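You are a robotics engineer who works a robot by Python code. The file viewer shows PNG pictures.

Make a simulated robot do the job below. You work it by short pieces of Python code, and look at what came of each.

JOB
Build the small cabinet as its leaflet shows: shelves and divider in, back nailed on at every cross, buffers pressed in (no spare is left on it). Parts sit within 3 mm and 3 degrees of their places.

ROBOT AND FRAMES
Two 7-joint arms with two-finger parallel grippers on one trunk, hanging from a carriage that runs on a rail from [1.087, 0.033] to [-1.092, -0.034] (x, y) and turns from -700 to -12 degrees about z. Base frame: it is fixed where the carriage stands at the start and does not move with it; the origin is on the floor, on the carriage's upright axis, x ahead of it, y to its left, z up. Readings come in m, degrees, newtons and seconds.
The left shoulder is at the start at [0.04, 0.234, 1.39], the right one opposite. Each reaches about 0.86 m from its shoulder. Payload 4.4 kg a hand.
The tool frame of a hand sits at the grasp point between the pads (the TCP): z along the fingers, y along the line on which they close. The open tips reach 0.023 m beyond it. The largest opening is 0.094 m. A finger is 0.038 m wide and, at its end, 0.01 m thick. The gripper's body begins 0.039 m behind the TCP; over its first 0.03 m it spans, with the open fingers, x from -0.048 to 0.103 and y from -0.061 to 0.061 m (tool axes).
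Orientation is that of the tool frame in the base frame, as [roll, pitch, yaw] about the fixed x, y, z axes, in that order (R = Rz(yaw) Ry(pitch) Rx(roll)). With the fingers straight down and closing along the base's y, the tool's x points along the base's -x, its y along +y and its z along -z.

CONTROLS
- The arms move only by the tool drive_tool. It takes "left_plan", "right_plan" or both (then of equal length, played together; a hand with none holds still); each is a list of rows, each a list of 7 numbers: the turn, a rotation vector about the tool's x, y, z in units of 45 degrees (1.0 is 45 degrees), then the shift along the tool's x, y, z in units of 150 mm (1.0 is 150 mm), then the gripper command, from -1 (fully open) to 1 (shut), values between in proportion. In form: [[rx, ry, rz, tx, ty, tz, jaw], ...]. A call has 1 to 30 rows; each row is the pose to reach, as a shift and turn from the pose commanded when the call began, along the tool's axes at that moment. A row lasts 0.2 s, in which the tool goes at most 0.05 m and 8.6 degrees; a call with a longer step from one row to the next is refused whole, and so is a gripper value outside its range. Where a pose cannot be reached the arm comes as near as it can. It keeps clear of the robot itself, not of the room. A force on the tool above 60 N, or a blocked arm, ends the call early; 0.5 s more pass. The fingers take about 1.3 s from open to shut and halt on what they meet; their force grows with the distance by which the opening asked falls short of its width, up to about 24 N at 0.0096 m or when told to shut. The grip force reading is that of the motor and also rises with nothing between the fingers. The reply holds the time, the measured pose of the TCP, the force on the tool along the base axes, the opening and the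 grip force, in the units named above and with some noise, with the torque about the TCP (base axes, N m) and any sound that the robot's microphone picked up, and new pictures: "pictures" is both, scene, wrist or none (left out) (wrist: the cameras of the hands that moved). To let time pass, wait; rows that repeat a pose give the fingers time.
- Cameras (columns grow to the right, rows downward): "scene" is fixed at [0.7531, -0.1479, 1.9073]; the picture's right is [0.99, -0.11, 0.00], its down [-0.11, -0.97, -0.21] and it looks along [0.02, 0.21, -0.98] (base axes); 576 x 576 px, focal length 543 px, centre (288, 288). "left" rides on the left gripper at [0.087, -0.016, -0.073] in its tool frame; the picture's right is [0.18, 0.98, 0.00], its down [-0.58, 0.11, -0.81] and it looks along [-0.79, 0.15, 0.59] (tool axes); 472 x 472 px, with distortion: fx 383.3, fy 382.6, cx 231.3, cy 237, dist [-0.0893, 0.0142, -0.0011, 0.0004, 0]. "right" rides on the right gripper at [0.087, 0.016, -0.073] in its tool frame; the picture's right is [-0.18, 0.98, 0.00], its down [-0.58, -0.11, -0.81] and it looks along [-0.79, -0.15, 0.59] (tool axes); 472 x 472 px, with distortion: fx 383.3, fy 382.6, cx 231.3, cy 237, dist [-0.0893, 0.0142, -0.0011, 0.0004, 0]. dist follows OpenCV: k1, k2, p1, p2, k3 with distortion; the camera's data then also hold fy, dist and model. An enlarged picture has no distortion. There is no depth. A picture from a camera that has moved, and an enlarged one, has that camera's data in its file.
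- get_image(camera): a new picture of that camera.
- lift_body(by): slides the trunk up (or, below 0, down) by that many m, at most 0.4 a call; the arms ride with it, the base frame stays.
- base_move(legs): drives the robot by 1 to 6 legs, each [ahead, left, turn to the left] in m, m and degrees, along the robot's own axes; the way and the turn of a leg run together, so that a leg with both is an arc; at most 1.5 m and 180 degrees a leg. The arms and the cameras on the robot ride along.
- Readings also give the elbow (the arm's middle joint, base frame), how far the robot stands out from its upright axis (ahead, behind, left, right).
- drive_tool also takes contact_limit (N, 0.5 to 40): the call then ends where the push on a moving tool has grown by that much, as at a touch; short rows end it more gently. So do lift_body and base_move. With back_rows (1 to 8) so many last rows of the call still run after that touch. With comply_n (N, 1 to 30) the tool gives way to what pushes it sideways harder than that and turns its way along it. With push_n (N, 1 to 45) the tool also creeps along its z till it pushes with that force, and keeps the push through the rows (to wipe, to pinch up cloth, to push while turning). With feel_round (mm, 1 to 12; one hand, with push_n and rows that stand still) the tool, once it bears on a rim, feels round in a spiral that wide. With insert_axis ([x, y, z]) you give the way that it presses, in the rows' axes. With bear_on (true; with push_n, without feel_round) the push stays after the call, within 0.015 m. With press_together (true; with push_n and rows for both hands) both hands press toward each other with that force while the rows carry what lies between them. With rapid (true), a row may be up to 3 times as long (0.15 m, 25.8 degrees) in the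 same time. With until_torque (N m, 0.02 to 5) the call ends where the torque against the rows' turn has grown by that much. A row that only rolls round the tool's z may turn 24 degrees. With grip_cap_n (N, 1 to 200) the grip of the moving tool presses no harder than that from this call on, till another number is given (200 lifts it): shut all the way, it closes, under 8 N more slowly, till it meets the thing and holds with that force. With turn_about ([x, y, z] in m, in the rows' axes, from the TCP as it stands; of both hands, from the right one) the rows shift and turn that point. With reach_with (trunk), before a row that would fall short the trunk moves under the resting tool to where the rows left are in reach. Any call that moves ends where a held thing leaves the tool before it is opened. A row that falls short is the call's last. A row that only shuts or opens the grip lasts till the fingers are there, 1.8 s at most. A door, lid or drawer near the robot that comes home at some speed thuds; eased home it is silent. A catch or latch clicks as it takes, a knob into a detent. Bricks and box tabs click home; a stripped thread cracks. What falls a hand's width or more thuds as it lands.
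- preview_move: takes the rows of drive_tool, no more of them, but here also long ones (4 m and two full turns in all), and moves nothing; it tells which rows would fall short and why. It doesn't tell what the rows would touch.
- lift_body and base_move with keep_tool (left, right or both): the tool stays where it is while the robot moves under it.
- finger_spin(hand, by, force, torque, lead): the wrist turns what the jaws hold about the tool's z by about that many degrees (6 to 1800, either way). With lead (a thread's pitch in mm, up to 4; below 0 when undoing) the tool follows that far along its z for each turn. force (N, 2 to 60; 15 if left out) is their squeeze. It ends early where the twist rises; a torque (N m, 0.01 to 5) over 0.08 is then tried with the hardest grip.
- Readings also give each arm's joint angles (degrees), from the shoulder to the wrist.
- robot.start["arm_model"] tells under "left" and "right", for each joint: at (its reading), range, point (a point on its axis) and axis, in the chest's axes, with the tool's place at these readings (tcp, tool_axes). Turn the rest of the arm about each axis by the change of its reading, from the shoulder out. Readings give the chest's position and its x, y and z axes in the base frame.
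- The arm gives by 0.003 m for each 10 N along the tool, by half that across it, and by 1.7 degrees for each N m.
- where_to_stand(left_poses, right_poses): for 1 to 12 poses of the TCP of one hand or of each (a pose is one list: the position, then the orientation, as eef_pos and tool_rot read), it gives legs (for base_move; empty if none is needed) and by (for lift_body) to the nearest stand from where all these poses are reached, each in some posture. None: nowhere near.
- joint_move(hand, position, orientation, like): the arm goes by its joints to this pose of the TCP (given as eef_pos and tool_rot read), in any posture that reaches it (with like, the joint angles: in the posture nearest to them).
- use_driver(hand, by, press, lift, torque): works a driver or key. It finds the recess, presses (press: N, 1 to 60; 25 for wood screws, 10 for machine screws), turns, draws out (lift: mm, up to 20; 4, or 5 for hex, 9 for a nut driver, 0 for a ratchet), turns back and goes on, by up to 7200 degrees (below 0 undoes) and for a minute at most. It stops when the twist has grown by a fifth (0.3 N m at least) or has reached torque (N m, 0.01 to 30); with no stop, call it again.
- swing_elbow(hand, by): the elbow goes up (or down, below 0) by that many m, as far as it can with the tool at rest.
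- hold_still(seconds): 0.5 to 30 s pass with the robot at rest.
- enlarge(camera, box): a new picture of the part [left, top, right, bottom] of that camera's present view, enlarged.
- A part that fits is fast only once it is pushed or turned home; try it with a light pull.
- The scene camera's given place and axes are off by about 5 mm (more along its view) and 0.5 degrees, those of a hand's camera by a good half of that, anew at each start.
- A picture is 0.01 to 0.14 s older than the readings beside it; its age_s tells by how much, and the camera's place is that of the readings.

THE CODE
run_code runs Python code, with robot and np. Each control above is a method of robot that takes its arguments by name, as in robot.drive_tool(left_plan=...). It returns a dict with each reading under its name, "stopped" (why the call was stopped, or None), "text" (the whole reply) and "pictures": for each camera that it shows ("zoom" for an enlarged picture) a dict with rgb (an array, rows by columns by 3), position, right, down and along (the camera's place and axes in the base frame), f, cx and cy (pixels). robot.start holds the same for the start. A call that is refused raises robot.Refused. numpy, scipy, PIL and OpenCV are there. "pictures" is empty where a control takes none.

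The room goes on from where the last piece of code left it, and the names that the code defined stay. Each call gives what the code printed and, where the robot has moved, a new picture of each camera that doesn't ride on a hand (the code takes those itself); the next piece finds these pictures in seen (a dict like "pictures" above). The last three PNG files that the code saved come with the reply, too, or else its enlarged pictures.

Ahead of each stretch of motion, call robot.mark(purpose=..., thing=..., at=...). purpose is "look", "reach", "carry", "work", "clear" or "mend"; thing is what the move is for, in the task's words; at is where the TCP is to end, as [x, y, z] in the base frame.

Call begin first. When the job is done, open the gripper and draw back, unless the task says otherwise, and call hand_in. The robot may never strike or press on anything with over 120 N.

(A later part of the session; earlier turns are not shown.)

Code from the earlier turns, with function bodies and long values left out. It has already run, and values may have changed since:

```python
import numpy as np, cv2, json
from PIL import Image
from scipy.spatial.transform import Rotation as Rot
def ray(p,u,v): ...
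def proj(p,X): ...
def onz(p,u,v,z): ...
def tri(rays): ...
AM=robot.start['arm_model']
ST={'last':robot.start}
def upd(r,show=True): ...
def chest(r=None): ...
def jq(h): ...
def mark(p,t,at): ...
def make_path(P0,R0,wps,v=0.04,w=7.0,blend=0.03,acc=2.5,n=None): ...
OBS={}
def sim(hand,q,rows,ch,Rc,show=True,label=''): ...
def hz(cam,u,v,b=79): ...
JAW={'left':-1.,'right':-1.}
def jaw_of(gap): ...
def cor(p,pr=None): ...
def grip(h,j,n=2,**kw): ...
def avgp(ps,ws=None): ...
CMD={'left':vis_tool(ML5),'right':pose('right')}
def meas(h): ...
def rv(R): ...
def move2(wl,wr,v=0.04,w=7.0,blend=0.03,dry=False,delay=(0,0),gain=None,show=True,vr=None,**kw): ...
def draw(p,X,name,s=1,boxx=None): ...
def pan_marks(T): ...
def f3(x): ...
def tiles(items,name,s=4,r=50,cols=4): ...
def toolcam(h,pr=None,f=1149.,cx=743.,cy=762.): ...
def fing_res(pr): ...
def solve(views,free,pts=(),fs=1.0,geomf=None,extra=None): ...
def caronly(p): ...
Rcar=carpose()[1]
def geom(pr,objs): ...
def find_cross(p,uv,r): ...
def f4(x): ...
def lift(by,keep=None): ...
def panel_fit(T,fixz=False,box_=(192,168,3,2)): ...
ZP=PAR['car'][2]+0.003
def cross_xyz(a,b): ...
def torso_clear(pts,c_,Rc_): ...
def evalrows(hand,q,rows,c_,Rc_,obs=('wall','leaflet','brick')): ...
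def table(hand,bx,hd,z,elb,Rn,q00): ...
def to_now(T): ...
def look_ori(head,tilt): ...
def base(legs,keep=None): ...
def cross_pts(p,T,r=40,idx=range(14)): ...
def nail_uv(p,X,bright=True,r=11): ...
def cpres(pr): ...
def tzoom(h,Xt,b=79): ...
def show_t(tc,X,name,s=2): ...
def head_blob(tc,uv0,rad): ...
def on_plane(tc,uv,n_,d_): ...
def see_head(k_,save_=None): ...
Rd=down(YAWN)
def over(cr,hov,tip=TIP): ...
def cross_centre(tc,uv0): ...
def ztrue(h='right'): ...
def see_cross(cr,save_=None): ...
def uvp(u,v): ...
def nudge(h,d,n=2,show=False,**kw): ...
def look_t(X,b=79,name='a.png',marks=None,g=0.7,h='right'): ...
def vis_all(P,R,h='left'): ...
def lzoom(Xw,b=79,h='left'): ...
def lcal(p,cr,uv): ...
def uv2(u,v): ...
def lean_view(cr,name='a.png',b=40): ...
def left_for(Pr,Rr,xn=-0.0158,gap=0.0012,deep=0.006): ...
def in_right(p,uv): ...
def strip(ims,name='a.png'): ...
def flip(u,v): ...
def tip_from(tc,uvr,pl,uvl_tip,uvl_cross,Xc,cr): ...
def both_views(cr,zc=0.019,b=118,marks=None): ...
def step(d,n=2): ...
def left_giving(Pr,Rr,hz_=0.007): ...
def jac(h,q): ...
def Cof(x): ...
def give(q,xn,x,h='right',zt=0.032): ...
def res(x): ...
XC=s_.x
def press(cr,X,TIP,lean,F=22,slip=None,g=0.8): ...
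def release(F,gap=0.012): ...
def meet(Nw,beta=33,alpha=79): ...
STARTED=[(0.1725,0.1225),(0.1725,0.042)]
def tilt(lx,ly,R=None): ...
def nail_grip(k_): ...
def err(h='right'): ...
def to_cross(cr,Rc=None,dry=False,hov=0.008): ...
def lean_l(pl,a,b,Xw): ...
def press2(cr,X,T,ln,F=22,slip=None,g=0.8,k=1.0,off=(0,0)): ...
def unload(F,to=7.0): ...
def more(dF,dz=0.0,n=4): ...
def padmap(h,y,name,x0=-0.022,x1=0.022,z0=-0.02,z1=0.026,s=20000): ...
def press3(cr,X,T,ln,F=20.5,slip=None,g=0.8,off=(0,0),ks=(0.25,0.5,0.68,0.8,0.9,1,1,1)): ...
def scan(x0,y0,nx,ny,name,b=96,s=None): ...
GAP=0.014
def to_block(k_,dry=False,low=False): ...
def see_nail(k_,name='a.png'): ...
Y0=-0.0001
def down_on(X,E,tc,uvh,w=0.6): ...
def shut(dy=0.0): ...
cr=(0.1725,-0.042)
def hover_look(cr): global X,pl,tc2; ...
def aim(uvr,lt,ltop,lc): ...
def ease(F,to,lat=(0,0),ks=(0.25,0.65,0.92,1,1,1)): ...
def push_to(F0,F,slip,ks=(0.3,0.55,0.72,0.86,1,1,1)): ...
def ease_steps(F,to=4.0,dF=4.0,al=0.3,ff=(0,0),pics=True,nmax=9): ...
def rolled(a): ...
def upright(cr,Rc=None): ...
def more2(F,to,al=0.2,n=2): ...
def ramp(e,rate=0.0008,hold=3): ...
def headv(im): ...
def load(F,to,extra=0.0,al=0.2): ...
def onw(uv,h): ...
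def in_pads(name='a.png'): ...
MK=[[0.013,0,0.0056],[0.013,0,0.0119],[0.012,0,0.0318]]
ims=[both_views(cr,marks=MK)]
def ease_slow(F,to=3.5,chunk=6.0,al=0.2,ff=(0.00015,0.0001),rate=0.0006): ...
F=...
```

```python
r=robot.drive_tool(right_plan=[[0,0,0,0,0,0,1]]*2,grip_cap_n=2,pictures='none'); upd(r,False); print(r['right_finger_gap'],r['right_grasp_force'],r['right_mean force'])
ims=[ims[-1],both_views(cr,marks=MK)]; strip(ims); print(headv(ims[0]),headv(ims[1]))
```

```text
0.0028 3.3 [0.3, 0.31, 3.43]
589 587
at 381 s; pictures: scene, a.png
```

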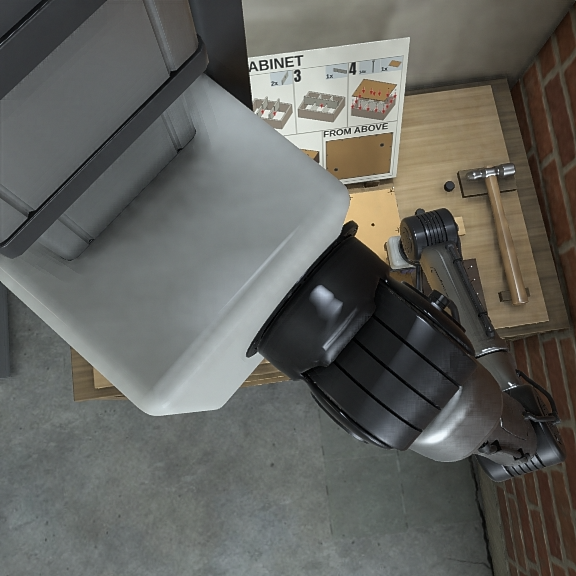

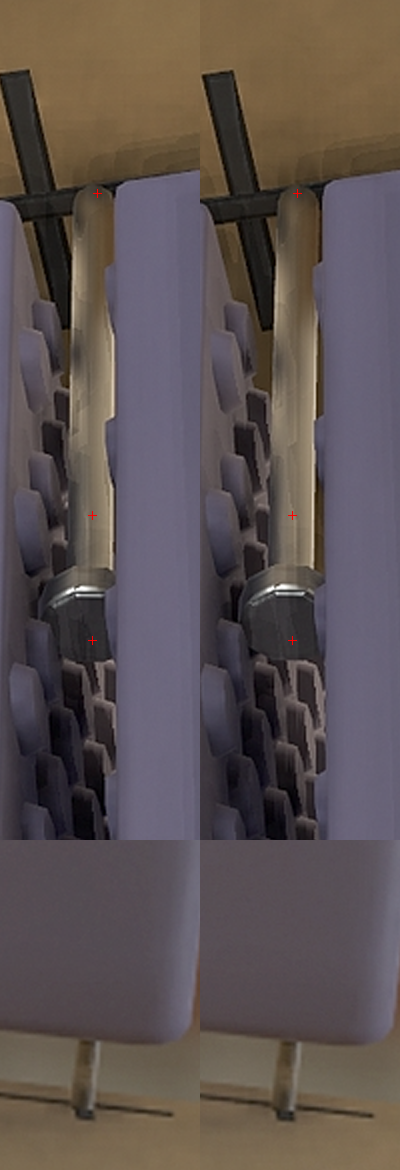

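```python
r=grip('right',jaw_of(GAP),1,pictures='none')
ims.append(both_views(cr,marks=MK)); strip(ims)
```

```text
t=381.4 stopped=None base=[0.6417, 0.0219, 42.7] chest_z=1.4907
 right: p=[1.0086, 0.0877, 0.9122] rot=[-179.3, -0.3, -88.2] F=[0.3, 0.9, 0.5] T=[-0.01, -0.01, 0.02] gap=0.0138 grip=0.0 q=[13.4, 37.7, -61.4, 99.9, 29.8, -74.5, 6.3] elb=[1.0333, -0.2185, 1.1905]
 extra: {'left_mean force': [-0.18, -0.24, 0.02], 'right_mean force': [-0.08, 0.09, 0.78], "right joints allow a turn about the tool's z of": [220.0, -230.0]}
at 381 s; pictures: scene, a.png
```

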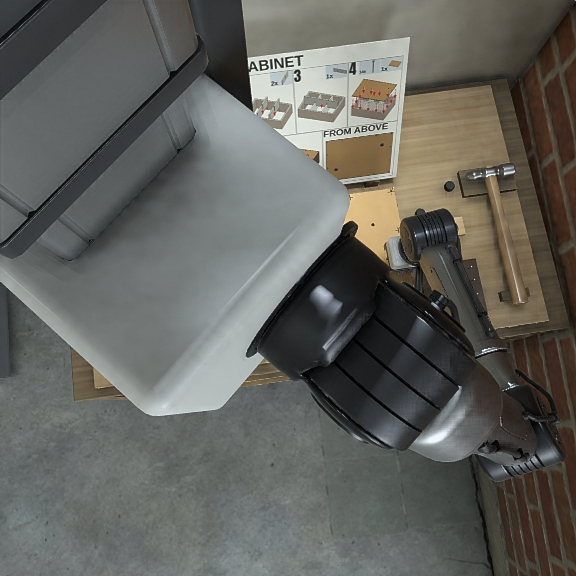

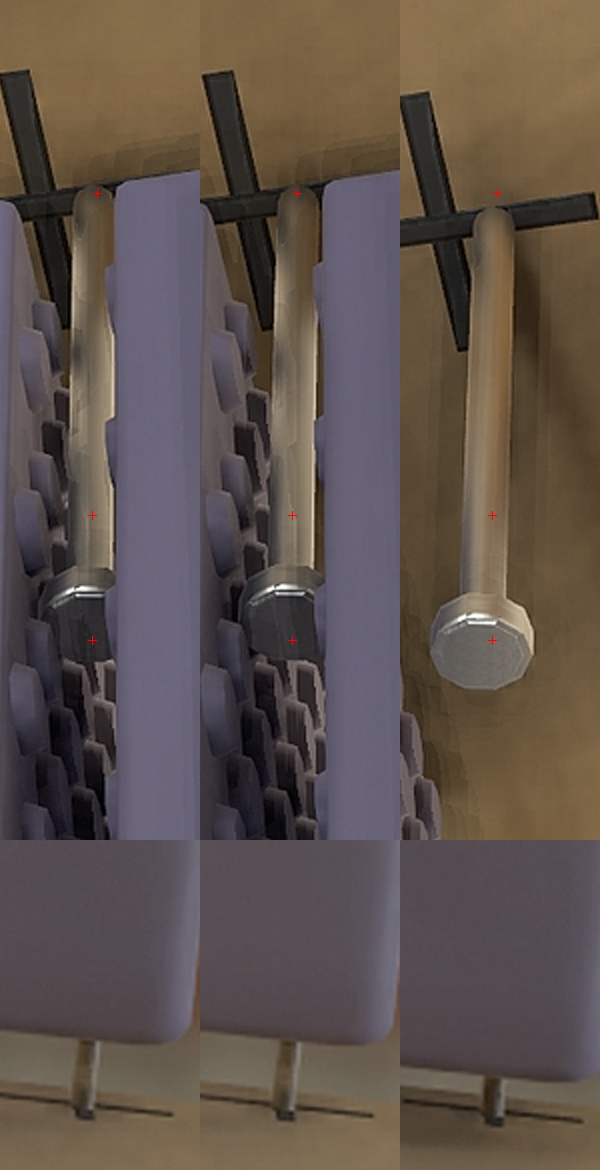

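```python
STARTED.append(cr)
s1=dict(robot.enlarge(camera='scene',box=[446,150,542,246])['pictures']['zoom']); s1['cx']-=.5; s1['cy']-=.5; s1['cam']='scene'; s1=cor(s1)
s2=dict(robot.enlarge(camera='scene',box=[456,222,552,318])['pictures']['zoom']); s2['cx']-=.5; s2['cy']-=.5; s2['cam']='scene'; s2=cor(s2)
Image.fromarray(np.hstack([s1['rgb'],s2['rgb']])).resize((1728,864),Image.BICUBIC).save('a.png')
h1=cor(hz('right',50,262,100)); Image.fromarray(h1['rgb']).resize((944,944),Image.BICUBIC).save('b.png')
```

```text
at 381 s; pictures: a.png, b.png
```

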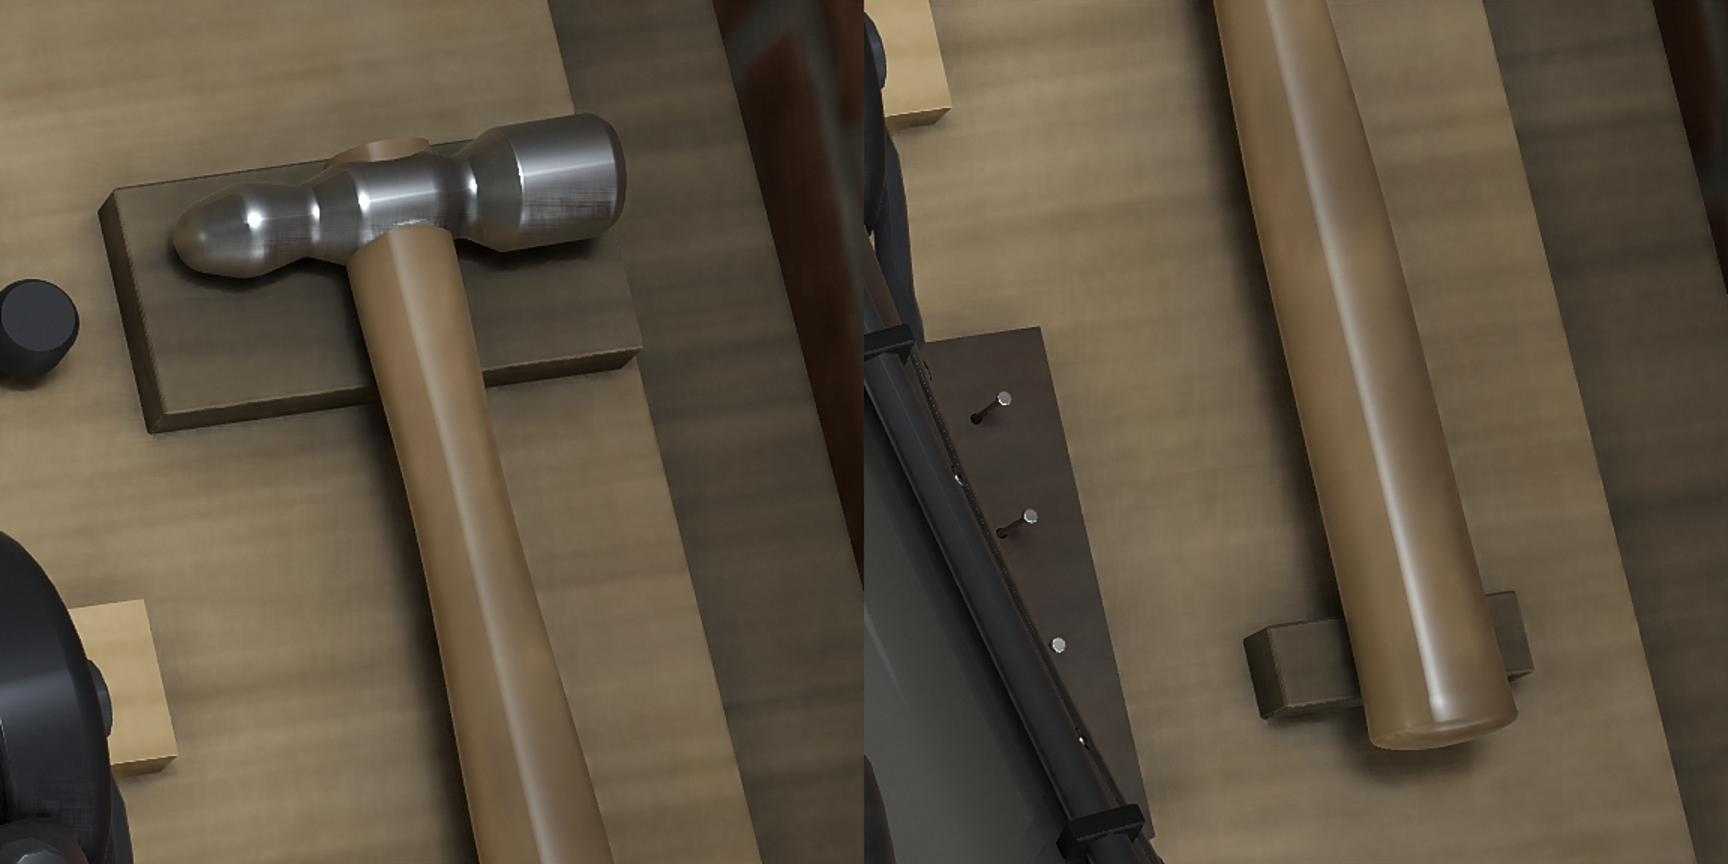

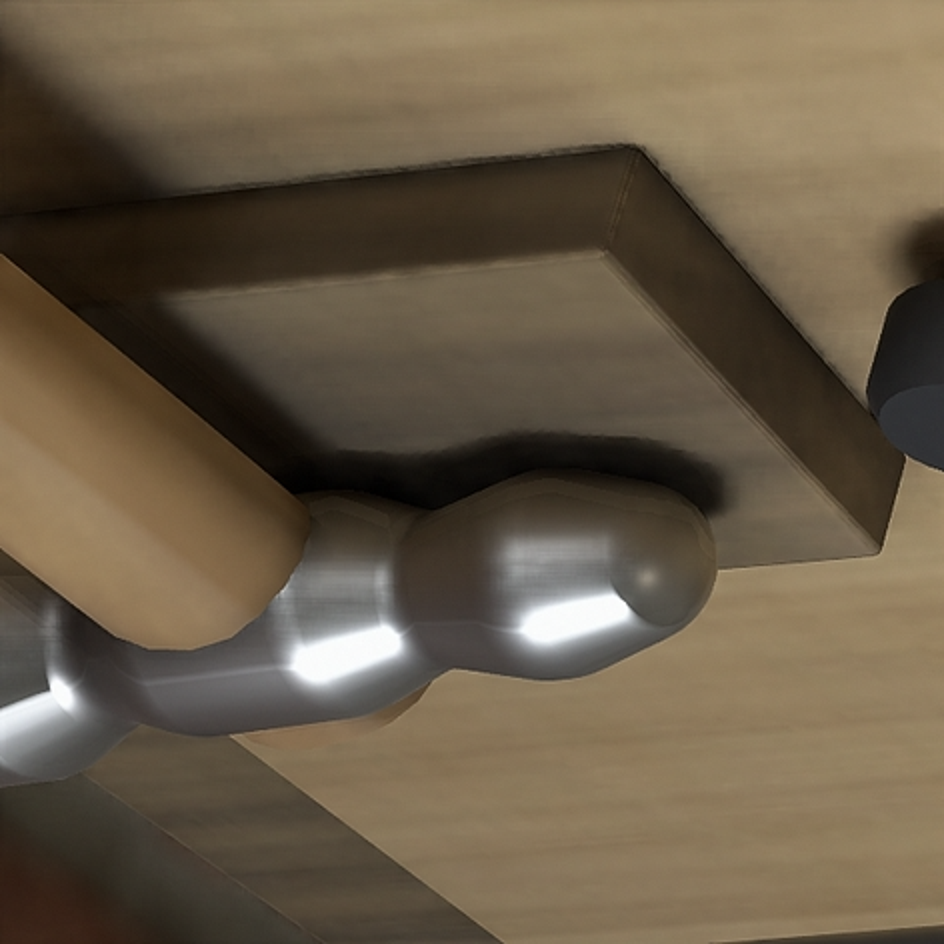

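```python
def s15(u,v): return ((u+.5)/1.5-.5,(v+.5)/1.5-.5)
print('rest top',tri([ray(s1,*s15(163,416)),ray(h1,*uv2(607,250))]),'bottom',tri([ray(s1,*s15(150,432)),ray(h1,*uv2(637,147))]))
print('ball',tri([ray(s1,*s15(247,229)),ray(h1,*uv2(548,575))]))
zc=0.7995
for nm,uv in [('ball',(247,229)),('neckL',(312,222)),('neckR',(470,194)),('face',(606,172)),('h0',(404,250)),('h1',(443,450)),('h2',(503,700)),('h3',(545,860))]: print(nm,onz(s1,*s15(*uv),zc))
for nm,uv in [('h4',(1273-864,0)),('h5',(1352-864,330)),('butt',(1443-864,722))]: print(nm,onz(s2,*s15(*uv),zc))
print(AM['right']['range'],AM['left']['range'])
print(OBS)
```

```text
rest top (array([1.1891, 0.2471, 0.7853]), [0.4, 0.4]) bottom (array([1.1908, 0.2484, 0.771 ]), [0.4, 0.4])
ball (array([1.2138, 0.2877, 0.7975]), [0.9, 0.9])
ball [1.2122 0.2874 0.7995]
neckL [1.2282 0.2874 0.7995]
neckR [1.2678 0.2903 0.7995]
face [1.3019 0.2922 0.7995]
h0 [1.2491 0.2778 0.7995]
h1 [1.2486 0.2262 0.7995]
h2 [1.2506 0.1627 0.7995]
h3 [1.2528 0.1227 0.7995]
h4 [1.2522 0.1756 0.7995]
h5 [1.2548 0.0935 0.7995]
butt [ 1.2571 -0.0009  0.7995]
[[-66.0, 170.0], [-23.0, 147.0], [-147.0, 147.0], [2.0, 144.0], [-164.0, 164.0], [-115.0, 115.0], [-172.0, 172.0]] [[-66.0, 170.0], [-23.0, 147.0], [-147.0, 147.0], [2.0, 144.0], [-164.0, 164.0], [-115.0, 115.0], [-172.0, 172.0]]
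{'wall': (array([0.469 , 1.0149, 1.2   ]), array([[ 0.9995, -0.0307,  0.    ],
       [ 0.0307,  0.9995,  0.    ],
       [ 0.    ,  0.    ,  1.    ]]), array([3. , 0.5, 1.5])), 'brick': (array([1.8841, 0.0579, 1.2   ]), array([[ 0.9995, -0.0307,  0.    ],
       [ 0.0307,  0.9995,  0.    ],
       [ 0.    ,  0.    ,  1.    ]]), array([0.5, 3. , 1.5])), 'bench': (array([0.8388, 0.2159, 0.386 ]), array([[ 0.9995, -0.0307,  0.    ],
       [ 0.0307,  0.9995,  0.    ],
       [ 0.    ,  0.    ,  1.    ]]), array([0.52 , 0.3  , 0.386])), 'leaflet': (array([0.8286, 0.3724, 0.9295]), array([[ 0.9995, -0.0157,  0.0272],
       [ 0.0314,  0.4998, -0.8656],
       [ 0.    ,  0.866 ,  0.5   ]]), array([0.212 , 0.1523, 0.004 ])), 'carcass': (array([0.8377, 0.1108, 0.8301]), array([[ 0.9995, -0.0307,  0.    ],
       [ 0.0307,  0.9995,  0.    ],
       [ 0.    ,  0.    ,  1.    ]]), array([0.181 , 0.131 , 0.0565]))}
at 381 s; pictures: none, as the robot has not moved
```

```python
EYE=np.array([1.2464,0.2888,0.7993]); uu,vv=Rcar[:,0].copy(),Rcar[:,1].copy()
def rotv(ax,a): return Rot.from_rotvec(np.array(ax)*np.radians(a)).as_matrix()
PHI=20; GL=0.075; GZ=0.010
Rpk=rotv(vv,-PHI)@Rd; Ppk=EYE-vv*GL-Rpk@[0,0,GZ]
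FC=Rpk.T@(EYE+uu*0.056-Ppk); FD=Rpk.T@uu; print(Ppk,FC,FD)
def Ruse(psi): return rotv([0,0,1],psi-180)@rotv(vv,90)@Rpk
c_,Rc0=chest(); q0=jq('right')
P,R=CMD['right']
for dz in (0,-0.05,-0.1):
    c=c_+[0,0,dz]
    rows=make_path(P,R,[(np.r_[P[:2],0.96],R),(Ppk-Rpk[:,2]*0.12,Rpk),(Ppk,Rpk)])
    q1=sim('right',q0,rows,c,Rc0,label=f'pick dz {dz}')
    for psi in (180,160,135):
        cr_=(0.1725,-0.042); Ru=Ruse(psi); Pu=cross_xyz(*cr_)+[0,0,0.1]-Ru@FC
        rows=make_path(Ppk,Rpk,[(Ppk+[-0.01,0,0.1],Rpk),(Pu,Ru),(Pu-[0,0,0.1],Ru)])
        q2=sim('right',q1,rows,c,Rc0,label=f'   use {psi}')
```

```text
[1.2454 0.2137 0.8087] [-0.075  -0.0526  0.0292] [-0.     -0.9397  0.342 ]
pick dz 0 13 rows q [ 39.  10. -65.  23.  29. -40. -16.] elb [1.03  0.015 1.206] err 0.0262 0.1 margin 21.0 j 4 {}
   use 180 21 rows q [ 17.  41. -54.  68. 107. -97. -42.] elb [ 1.056 -0.219  1.208] err 0.0203 0.1 margin 16.0 j 4 {}
   use 160 21 rows q [  5.  44. -47.  77. 114. -81. -35.] elb [ 1.03  -0.272  1.21 ] err 0.0202 0.1 margin 17.0 j 4 {'carcass': (0.042, 'body')}
   use 135 22 rows q [-10.  45. -37.  87. 121. -59. -30.] elb [ 0.981 -0.322  1.21 ] err 0.0202 0.1 margin 17.0 j 4 {'carcass': (0.025, 'body')}
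pick dz -0.05 13 rows q [ 38.  13. -61.  33.  26. -48. -16.] elb [ 1.046 -0.004  1.16 ] err 0.0 0.0 margin 28.0 j 6 {}
   use 180 21 rows q [  11.   43.  -43.   80.  104. -101.  -33.] elb [ 1.047 -0.249  1.162] err 0.0 0.0 margin 14.0 j 6 {}
   use 160 21 rows q [ -2.  46. -34.  88. 110. -85. -26.] elb [ 1.015 -0.3    1.166] err 0.0 0.0 margin 30.0 j 6 {'carcass': (0.042, 'body')}
   use 135 22 rows q [-17.  44. -24.  98. 113. -63. -20.] elb [ 0.958 -0.346  1.167] err 0.0 0.0 margin 29.0 j 4 {'carcass': (0.025, 'body')}
pick dz -0.1 13 rows q [ 37.  21. -60.  53.  26. -60. -12.] elb [ 1.071 -0.051  1.114] err 0.0 0.0 margin 22.0 j 6 {}
   use 180 21 rows q [   9.   47.  -39.   91.  108. -102.  -26.] elb [ 1.053 -0.271  1.129] err 0.0 0.0 margin 13.0 j 6 {}
   use 160 21 rows q [ -4.  50. -30.  98. 112. -85. -20.] elb [ 1.021 -0.32   1.135] err 0.0 0.0 margin 28.0 j 6 {'carcass': (0.042, 'body')}
   use 135 22 rows q [-21.  47. -19. 108. 112. -62. -13.] elb [ 0.962 -0.366  1.136] err 0.0 0.0 margin 21.0 j 4 {'carcass': (0.025, 'body')}
at 381 s; pictures: none, as the robot has not moved
```

```python
NX=0.0128; HZ=0.0078
k=(0,3); r=to_block(k)
X,E,tc=see_nail(k)
```

```text
sim 13 rows q [ 25.  30. -58.  59.  45. -57. -23.] elb [ 1.054 -0.139  1.191] err 0.0 0.0 margin 36.0 j 6 {}
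at block [1.17, 0.0989, 0.8362] None
err [-0.9 -0.5 -1.9] head in tool [12.4  0.7 35.3] expected [13.7  0.5 35.3] dia 3.36
at 384 s; pictures: scene, a.png
```

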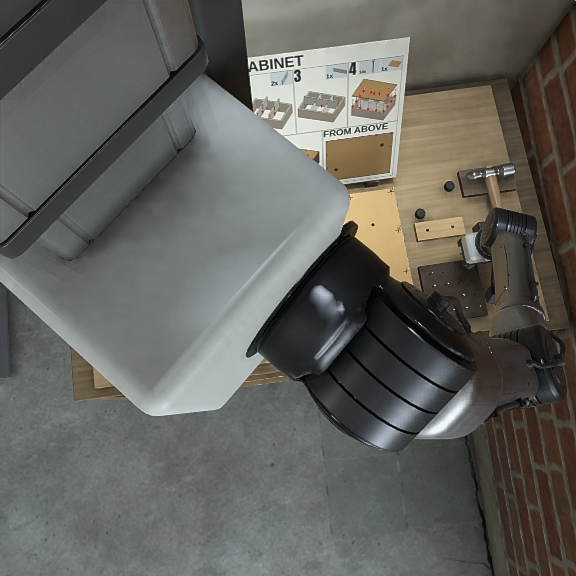

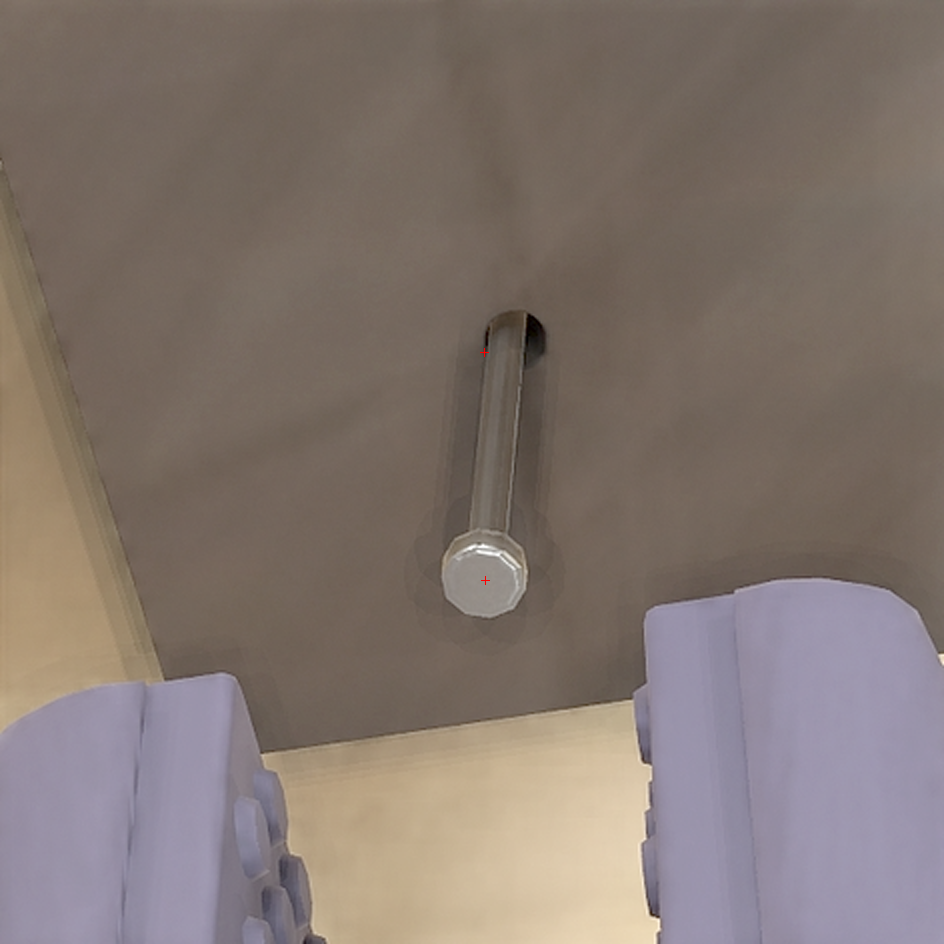

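```python
r=down_on(X,E,tc,(515,339))
HM=[[NX,Y0,0.0056],[NX,Y0,HZ],[NX,Y0,HZ+0.0167]]
tc=look_t([0.013,0,0.015],100,'a.png',marks=HM)
```

```text
hole [12.7  2.2 52. ] lean x,y (deg) [0.8 3.2]
down [-1.   2.  26.7] [1.1651, 0.0979, 0.8093] [0.4, -0.1, 0.0] None err [ 1.   1.2 -1.8]
at 386 s; pictures: scene, a.png
```

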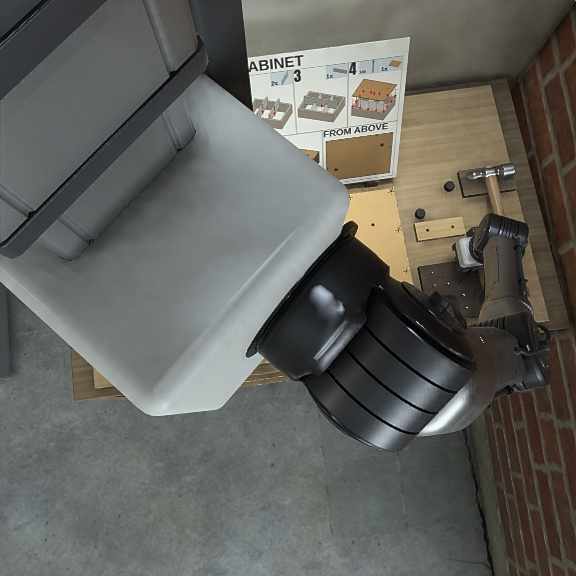

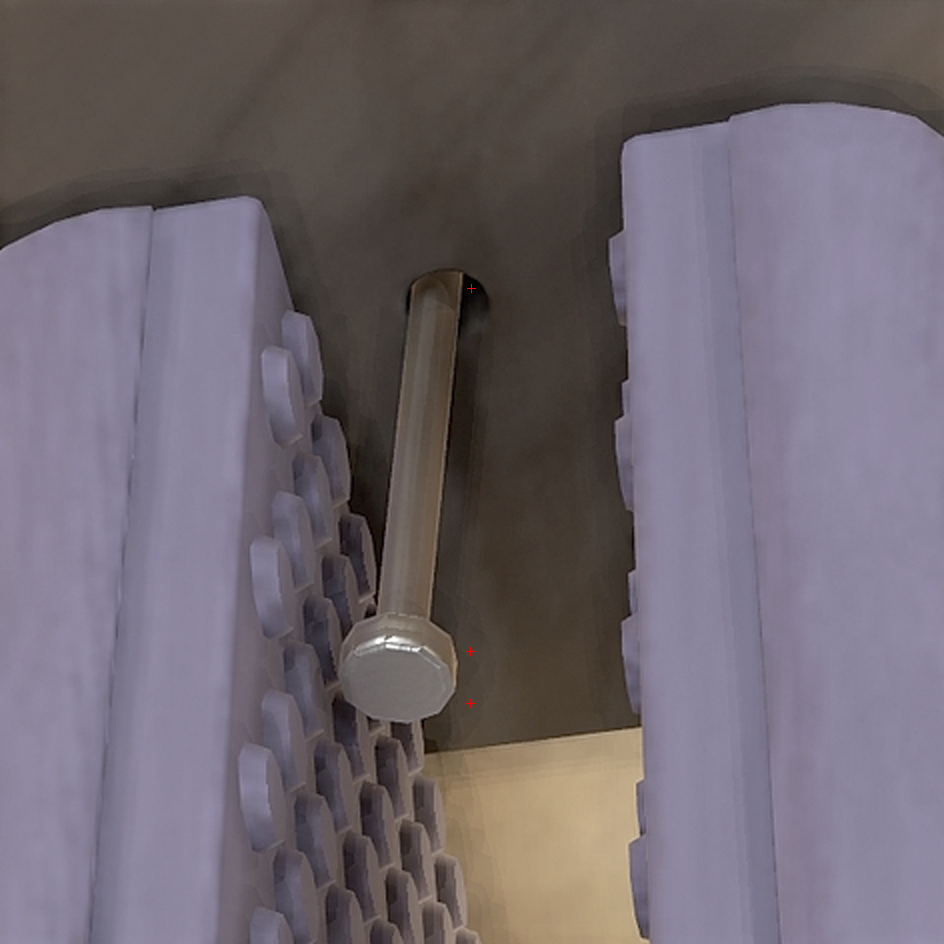

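```python
def shut(dx=0.0,dy=0.0,dz=0.0):
    P,R=CMD['right']; d=np.array([dx,dy,dz])*0.001
    rows=([[0,0,0,*(d/0.15),JAW['right']]] if np.linalg.norm(d)>0.0007 else [])+[[0,0,0,*(d/0.15),1]]*2
    r=robot.drive_tool(right_plan=rows,grip_cap_n=200,pictures='none'); upd(r,False); CMD['right']=(P+R@d,R); JAW['right']=1.0
    print('shut',r['right_finger_gap'],r['right_grasp_force'],r['right_contact_force']); return r
def in_pads(name='a.png'):
    tc=tzoom('right',np.array([0.012,0,0.02]),118); tc['rgb']=np.clip((tc['rgb']/255.)**0.7*255,0,255).astype(np.uint8)
    im=show_t(tc,[[x,Y0,z] for x in (0.011,0.013,0.015) for z in (0.0056,)],None)
    Image.fromarray(im[480:820,380:580]).resize((600,1020),Image.BICUBIC).save(name); return tc
r=shut(-0.8,-0.7); tc=in_pads()
```

```text
shut 0.002 23.8 [0.4, -2.2, -0.2]
at 387 s; pictures: scene, a.png
```

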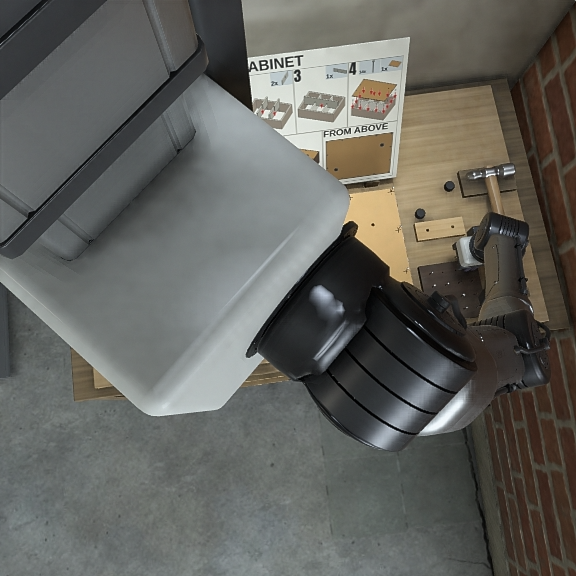

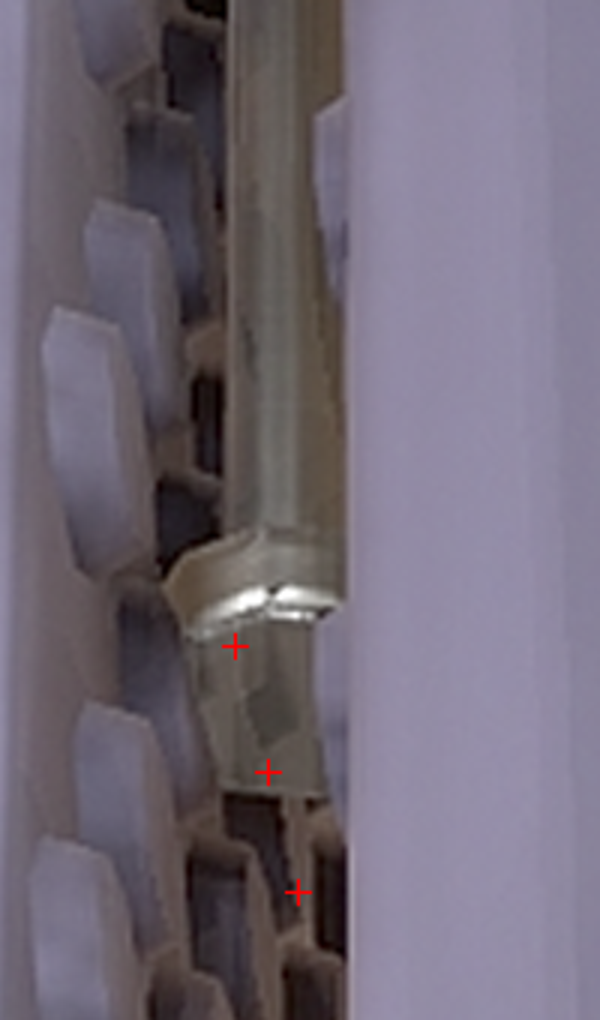

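```python
TIP=np.array([0.0128,0.0,0.0328]); cr=(0.1725,-0.1225)
r=to_cross(cr,hov=0.007)
MK=[[0.013,0,0.0056],[0.012,0,0.023],[0.012,0,0.0318]]
hover_look(cr)
```

```text
sim 14 rows q [  6.  49. -58. 108.  31. -69.   6.] elb [ 1.038 -0.289  1.226] err 0.0 0.0 margin 31.0 j 4 {}
t=390.2 stopped=None base=[0.6417, 0.0219, 42.7] chest_z=1.4916
 right: p=[1.0155, 0.0046, 0.9274] rot=[180.0, -0.1, -88.1] F=[0.4, 0.1, 0.1] T=[0.0, 0.02, -0.02] gap=0.002 grip=23.3 q=[6.2, 49.0, -58.7, 108.3, 30.9, -69.6, 6.2] elb=[1.0398, -0.2878, 1.228]
 extra: {"right joints allow a turn about the tool's z of": [230.0, -230.0]}
err [ 1.2 -1.9 -2.8]
cross in tool [13.3  2.9 41.9] expected [12.8  0.  41.9] score 0.8
at 390 s; pictures: scene, b.png, a.png
```

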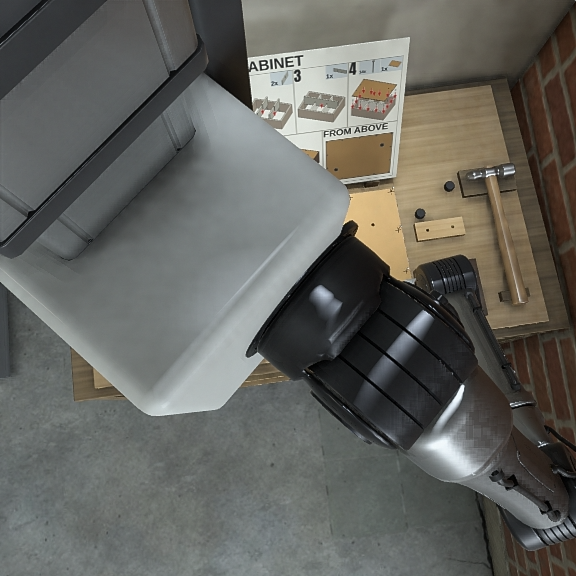

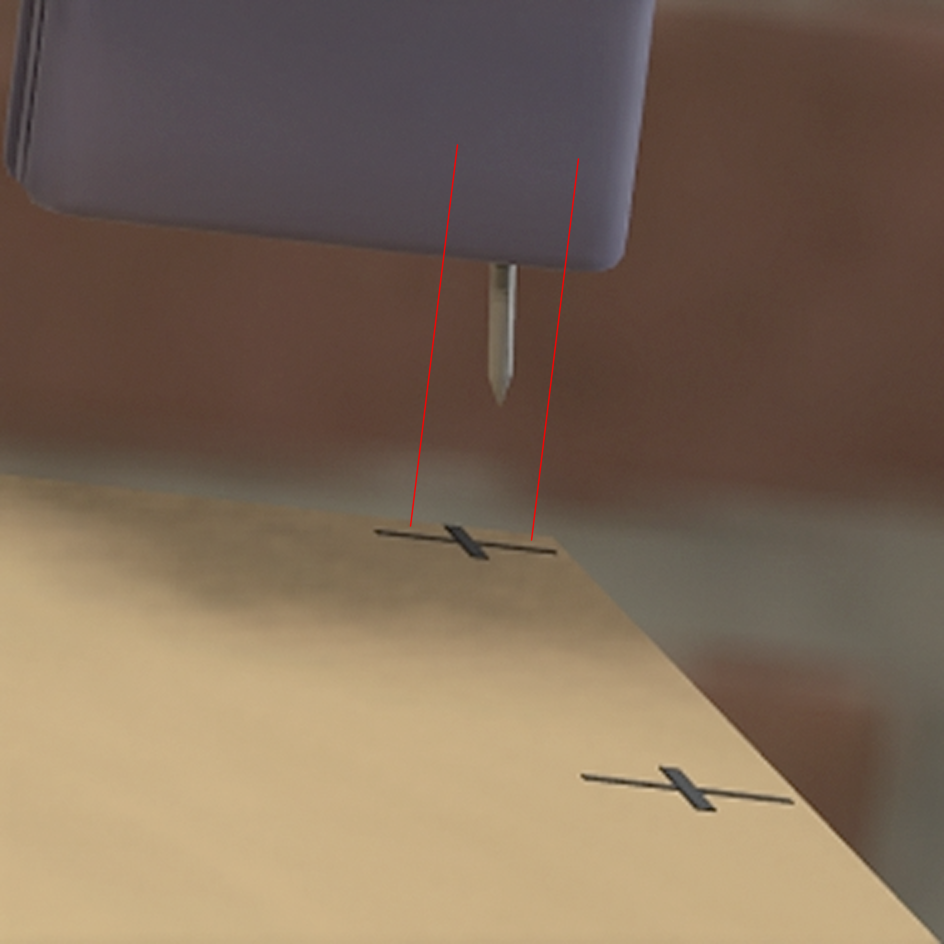

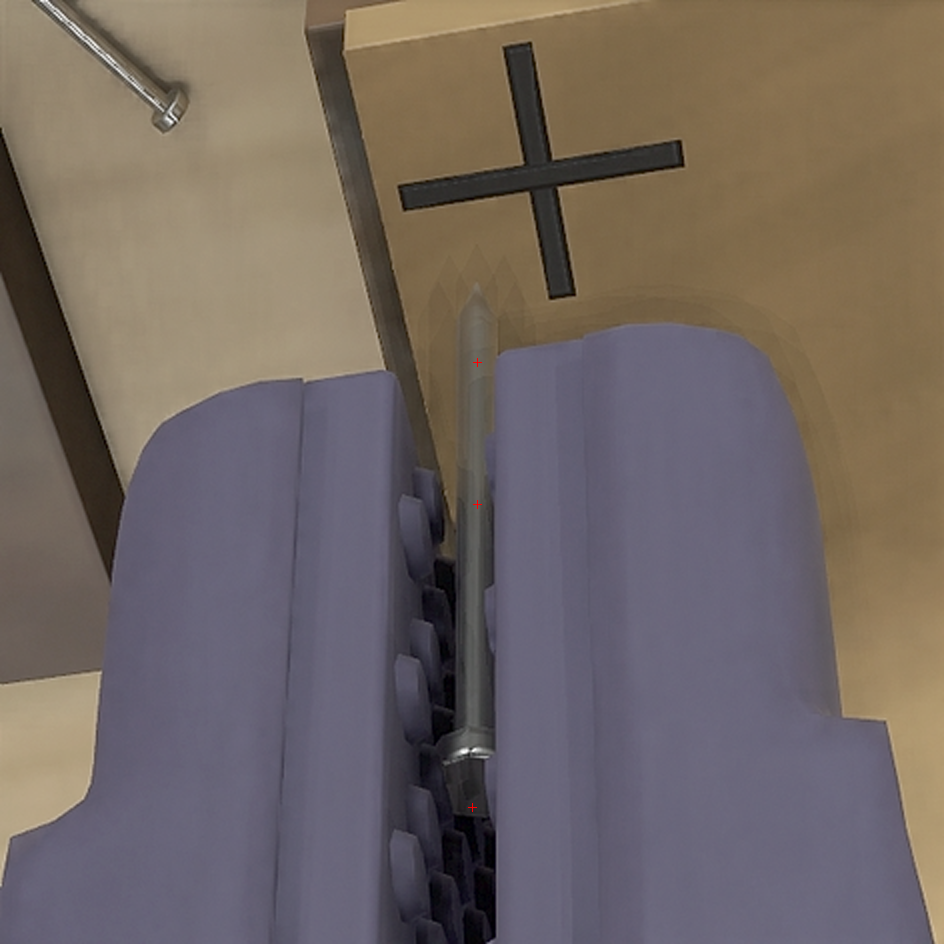

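```python
Pa,Ra=avgp(list(meas('right'))); lt=look_t(Ra.T@(np.array([1.045,0.03,0.773])-Pa),118,'b.png')
LOSTV=(Pa,Ra,lt)
T_,lx=aim((476,283),(500,406),(503,265),(466,542))
def cross_now(cr,T):
    global TIP
    TIP=T; E=err(); P,R=CMD['right']; Pa=P+R@E
    Xc=R.T@(cross_xyz(*cr)-Pa); tc=tzoom('right',(Xc+T)/2,118); uv,s=cross_centre(tc,proj(tc,Xc)[0])
    return on_plane(tc,uv,R[2],ZP-Pa[2]),E,s,tc,uv
def set_down(cr,T,lx,ly=0.0,F=12,X0=None,E0=None):
    """T: the nail's point (tool), lx, ly: its lean in the pads"""
    if X0 is None: X0,E0,s,_,_=cross_now(cr,T)
    P,R=CMD['right']; d=X0-T+E0*[0.5,0.7,0.7]-[0.0001,0.0007,0.0028]
    mark('carry','nail',P+R@d-[0,0,0.002])
    r=robot.drive_tool(right_plan=[[0,0,0,*(d*k/0.15),1] for k in ([0.8,0.8,0.45],[1,1,0.85],[1,1,1])],pictures='none'); upd(r,False); CMD['right']=(P+R@d,R)
    X1,E1,s,_,_=cross_now(cr,T); print('near: cross-tip',((X1-T)*1000).round(1),'err',(E1*1000).round(1),round(float(s),2),r['right_contact_force'])
    P,R=CMD['right']; gv=R@give(jq('right'),0.012,XC)[0]*0.001; ST['gv']=gv
    d=R@np.r_[(X1-T)[:2]*0.7,(X1-T)[2]+0.3*E1[2]]; sh=R@np.array([np.sin(lx),np.sin(ly),0])*0.0262
    a=[np.r_[d[:2]*0.9,d[2]*0.5],d]+[d-gv*F*k1+sh*k2 for k1,k2 in ((0.35,0.05),(0.65,0.4),(0.88,0.8),(1,1),(1,1),(1,1))]
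    mark('work','nail',P+d+sh)
    r=robot.drive_tool(right_plan=[[0,0,0,*(R.T@x/0.15),1] for x in a],pictures='none'); upd(r,False); CMD['right']=(P+a[-1],R)
    F_=np.array(r['right_mean force']); im=both_views(cr,marks=MK); print('down F',F_,'gv',(gv*1000).round(2),'head',headv(im),r['stopped'] or ''); return F_,im
F,im=set_down(cr,T_,lx,np.radians(0.5)); ims=[im]; strip(ims)
```

```text
tip [14.85  0.46 32.82] cross [13.26  2.93 41.87] lean 5.7
near: cross-tip [0.1 1.6 2.9] err [ 0.4 -1.1 -0.3] 0.83 [-0.4, 0.1, 0.6]
down F [-0.31  1.92 13.39] gv [0.1  0.07 0.36] head 586
at 393 s; pictures: scene, b.png, a.png
```

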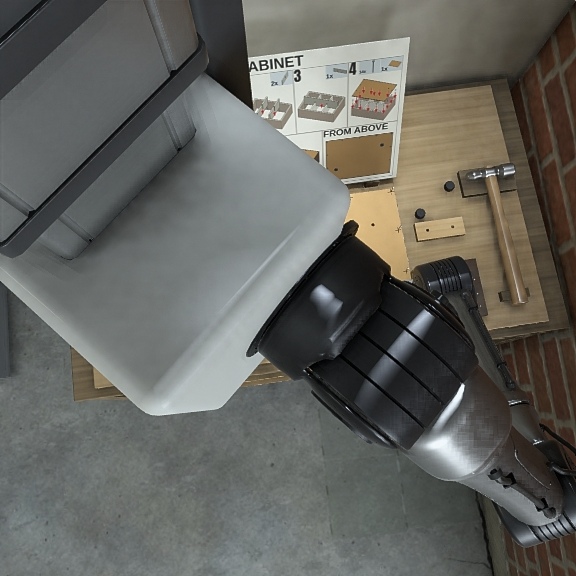

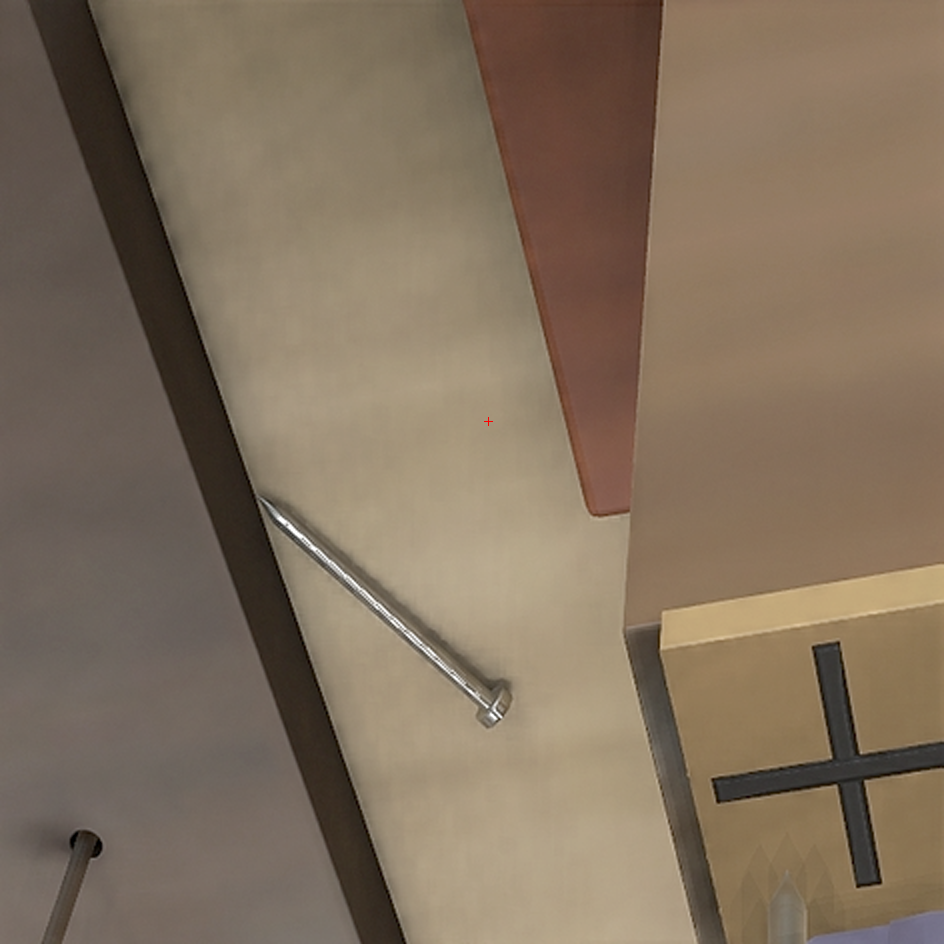

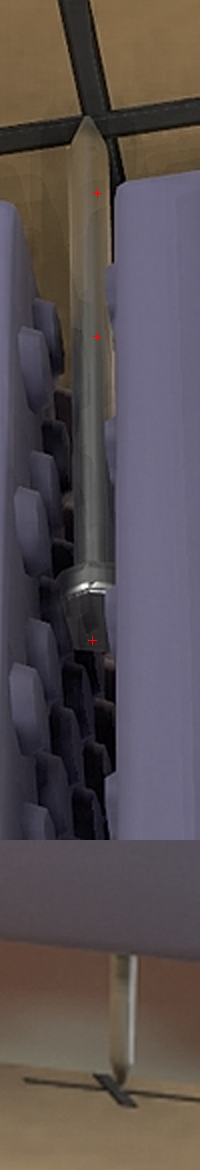

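```python
F=ramp(np.array([0.0,-0.002,-0.0003])); strip(ims)
```

```text
[ 0.  -2.  -0.3] F [ 0.64  1.82 12.94] T [-0.12, -0.02, 0.0] z 0.918 head 591
at 394 s; pictures: scene, a.png
```

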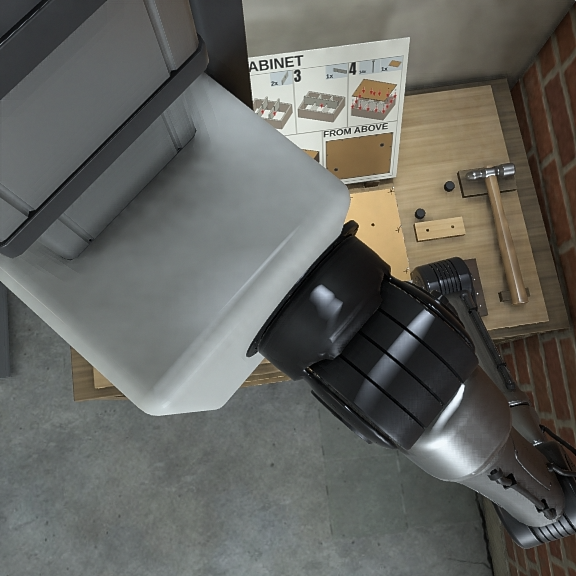

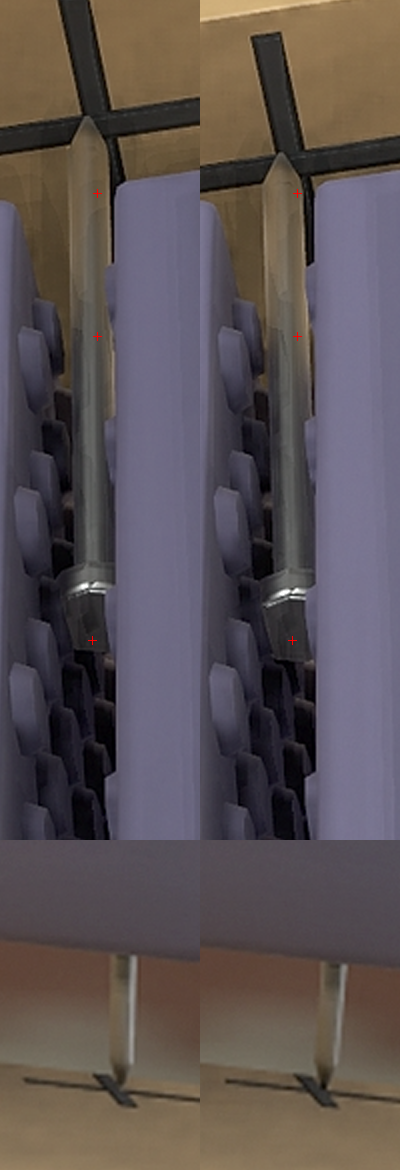

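```python
F=ramp(-ST['gv']*(17-F[2])+np.array([0.0003,0.0,-0.0012])); strip(ims[1:])
```

```text
[-0.1  -0.3  -2.66] F [-0.32 -0.6  15.7 ] T [-0.18, 0.0, -0.02] z 0.9164 head 616
at 396 s; pictures: scene, a.png
```

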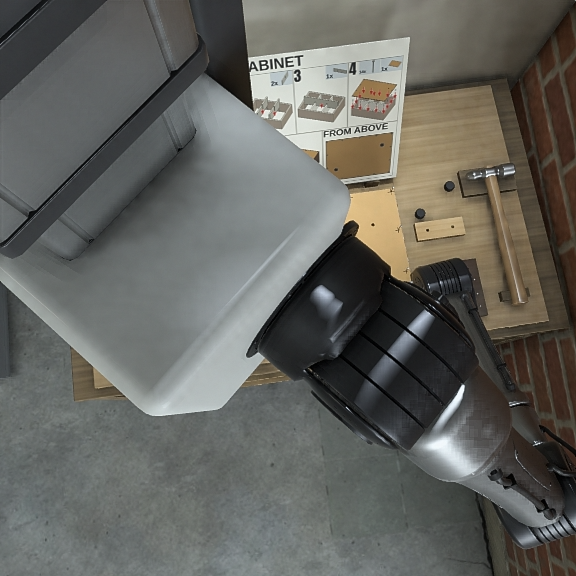

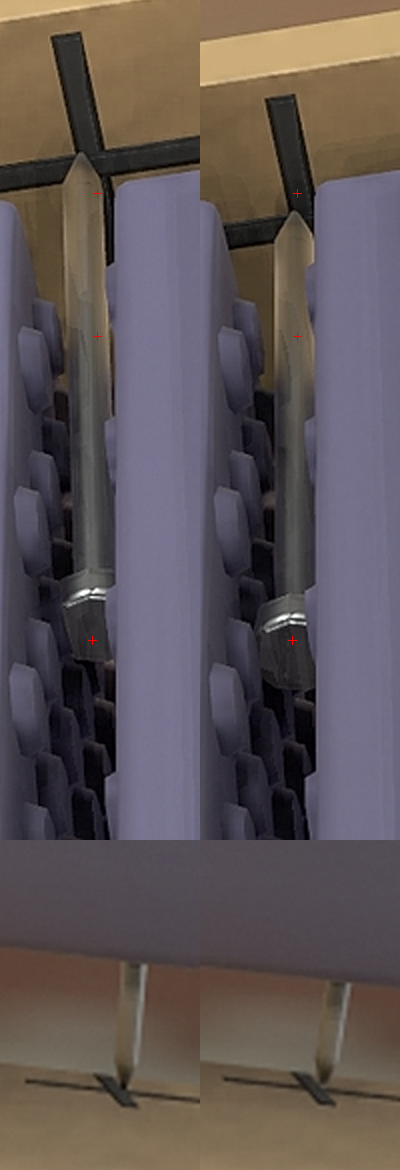

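```python
F=ramp(np.array([-0.0002,0.0005,-0.0012]),rate=0.0006)
print(); strip(ims[2:])
```

```text
[-0.2  0.5 -1.2] F [-0.36 -0.99 17.64] T [-0.19, 0.02, 0.0] z 0.9152 head 619
at 397 s; pictures: scene, a.png
```

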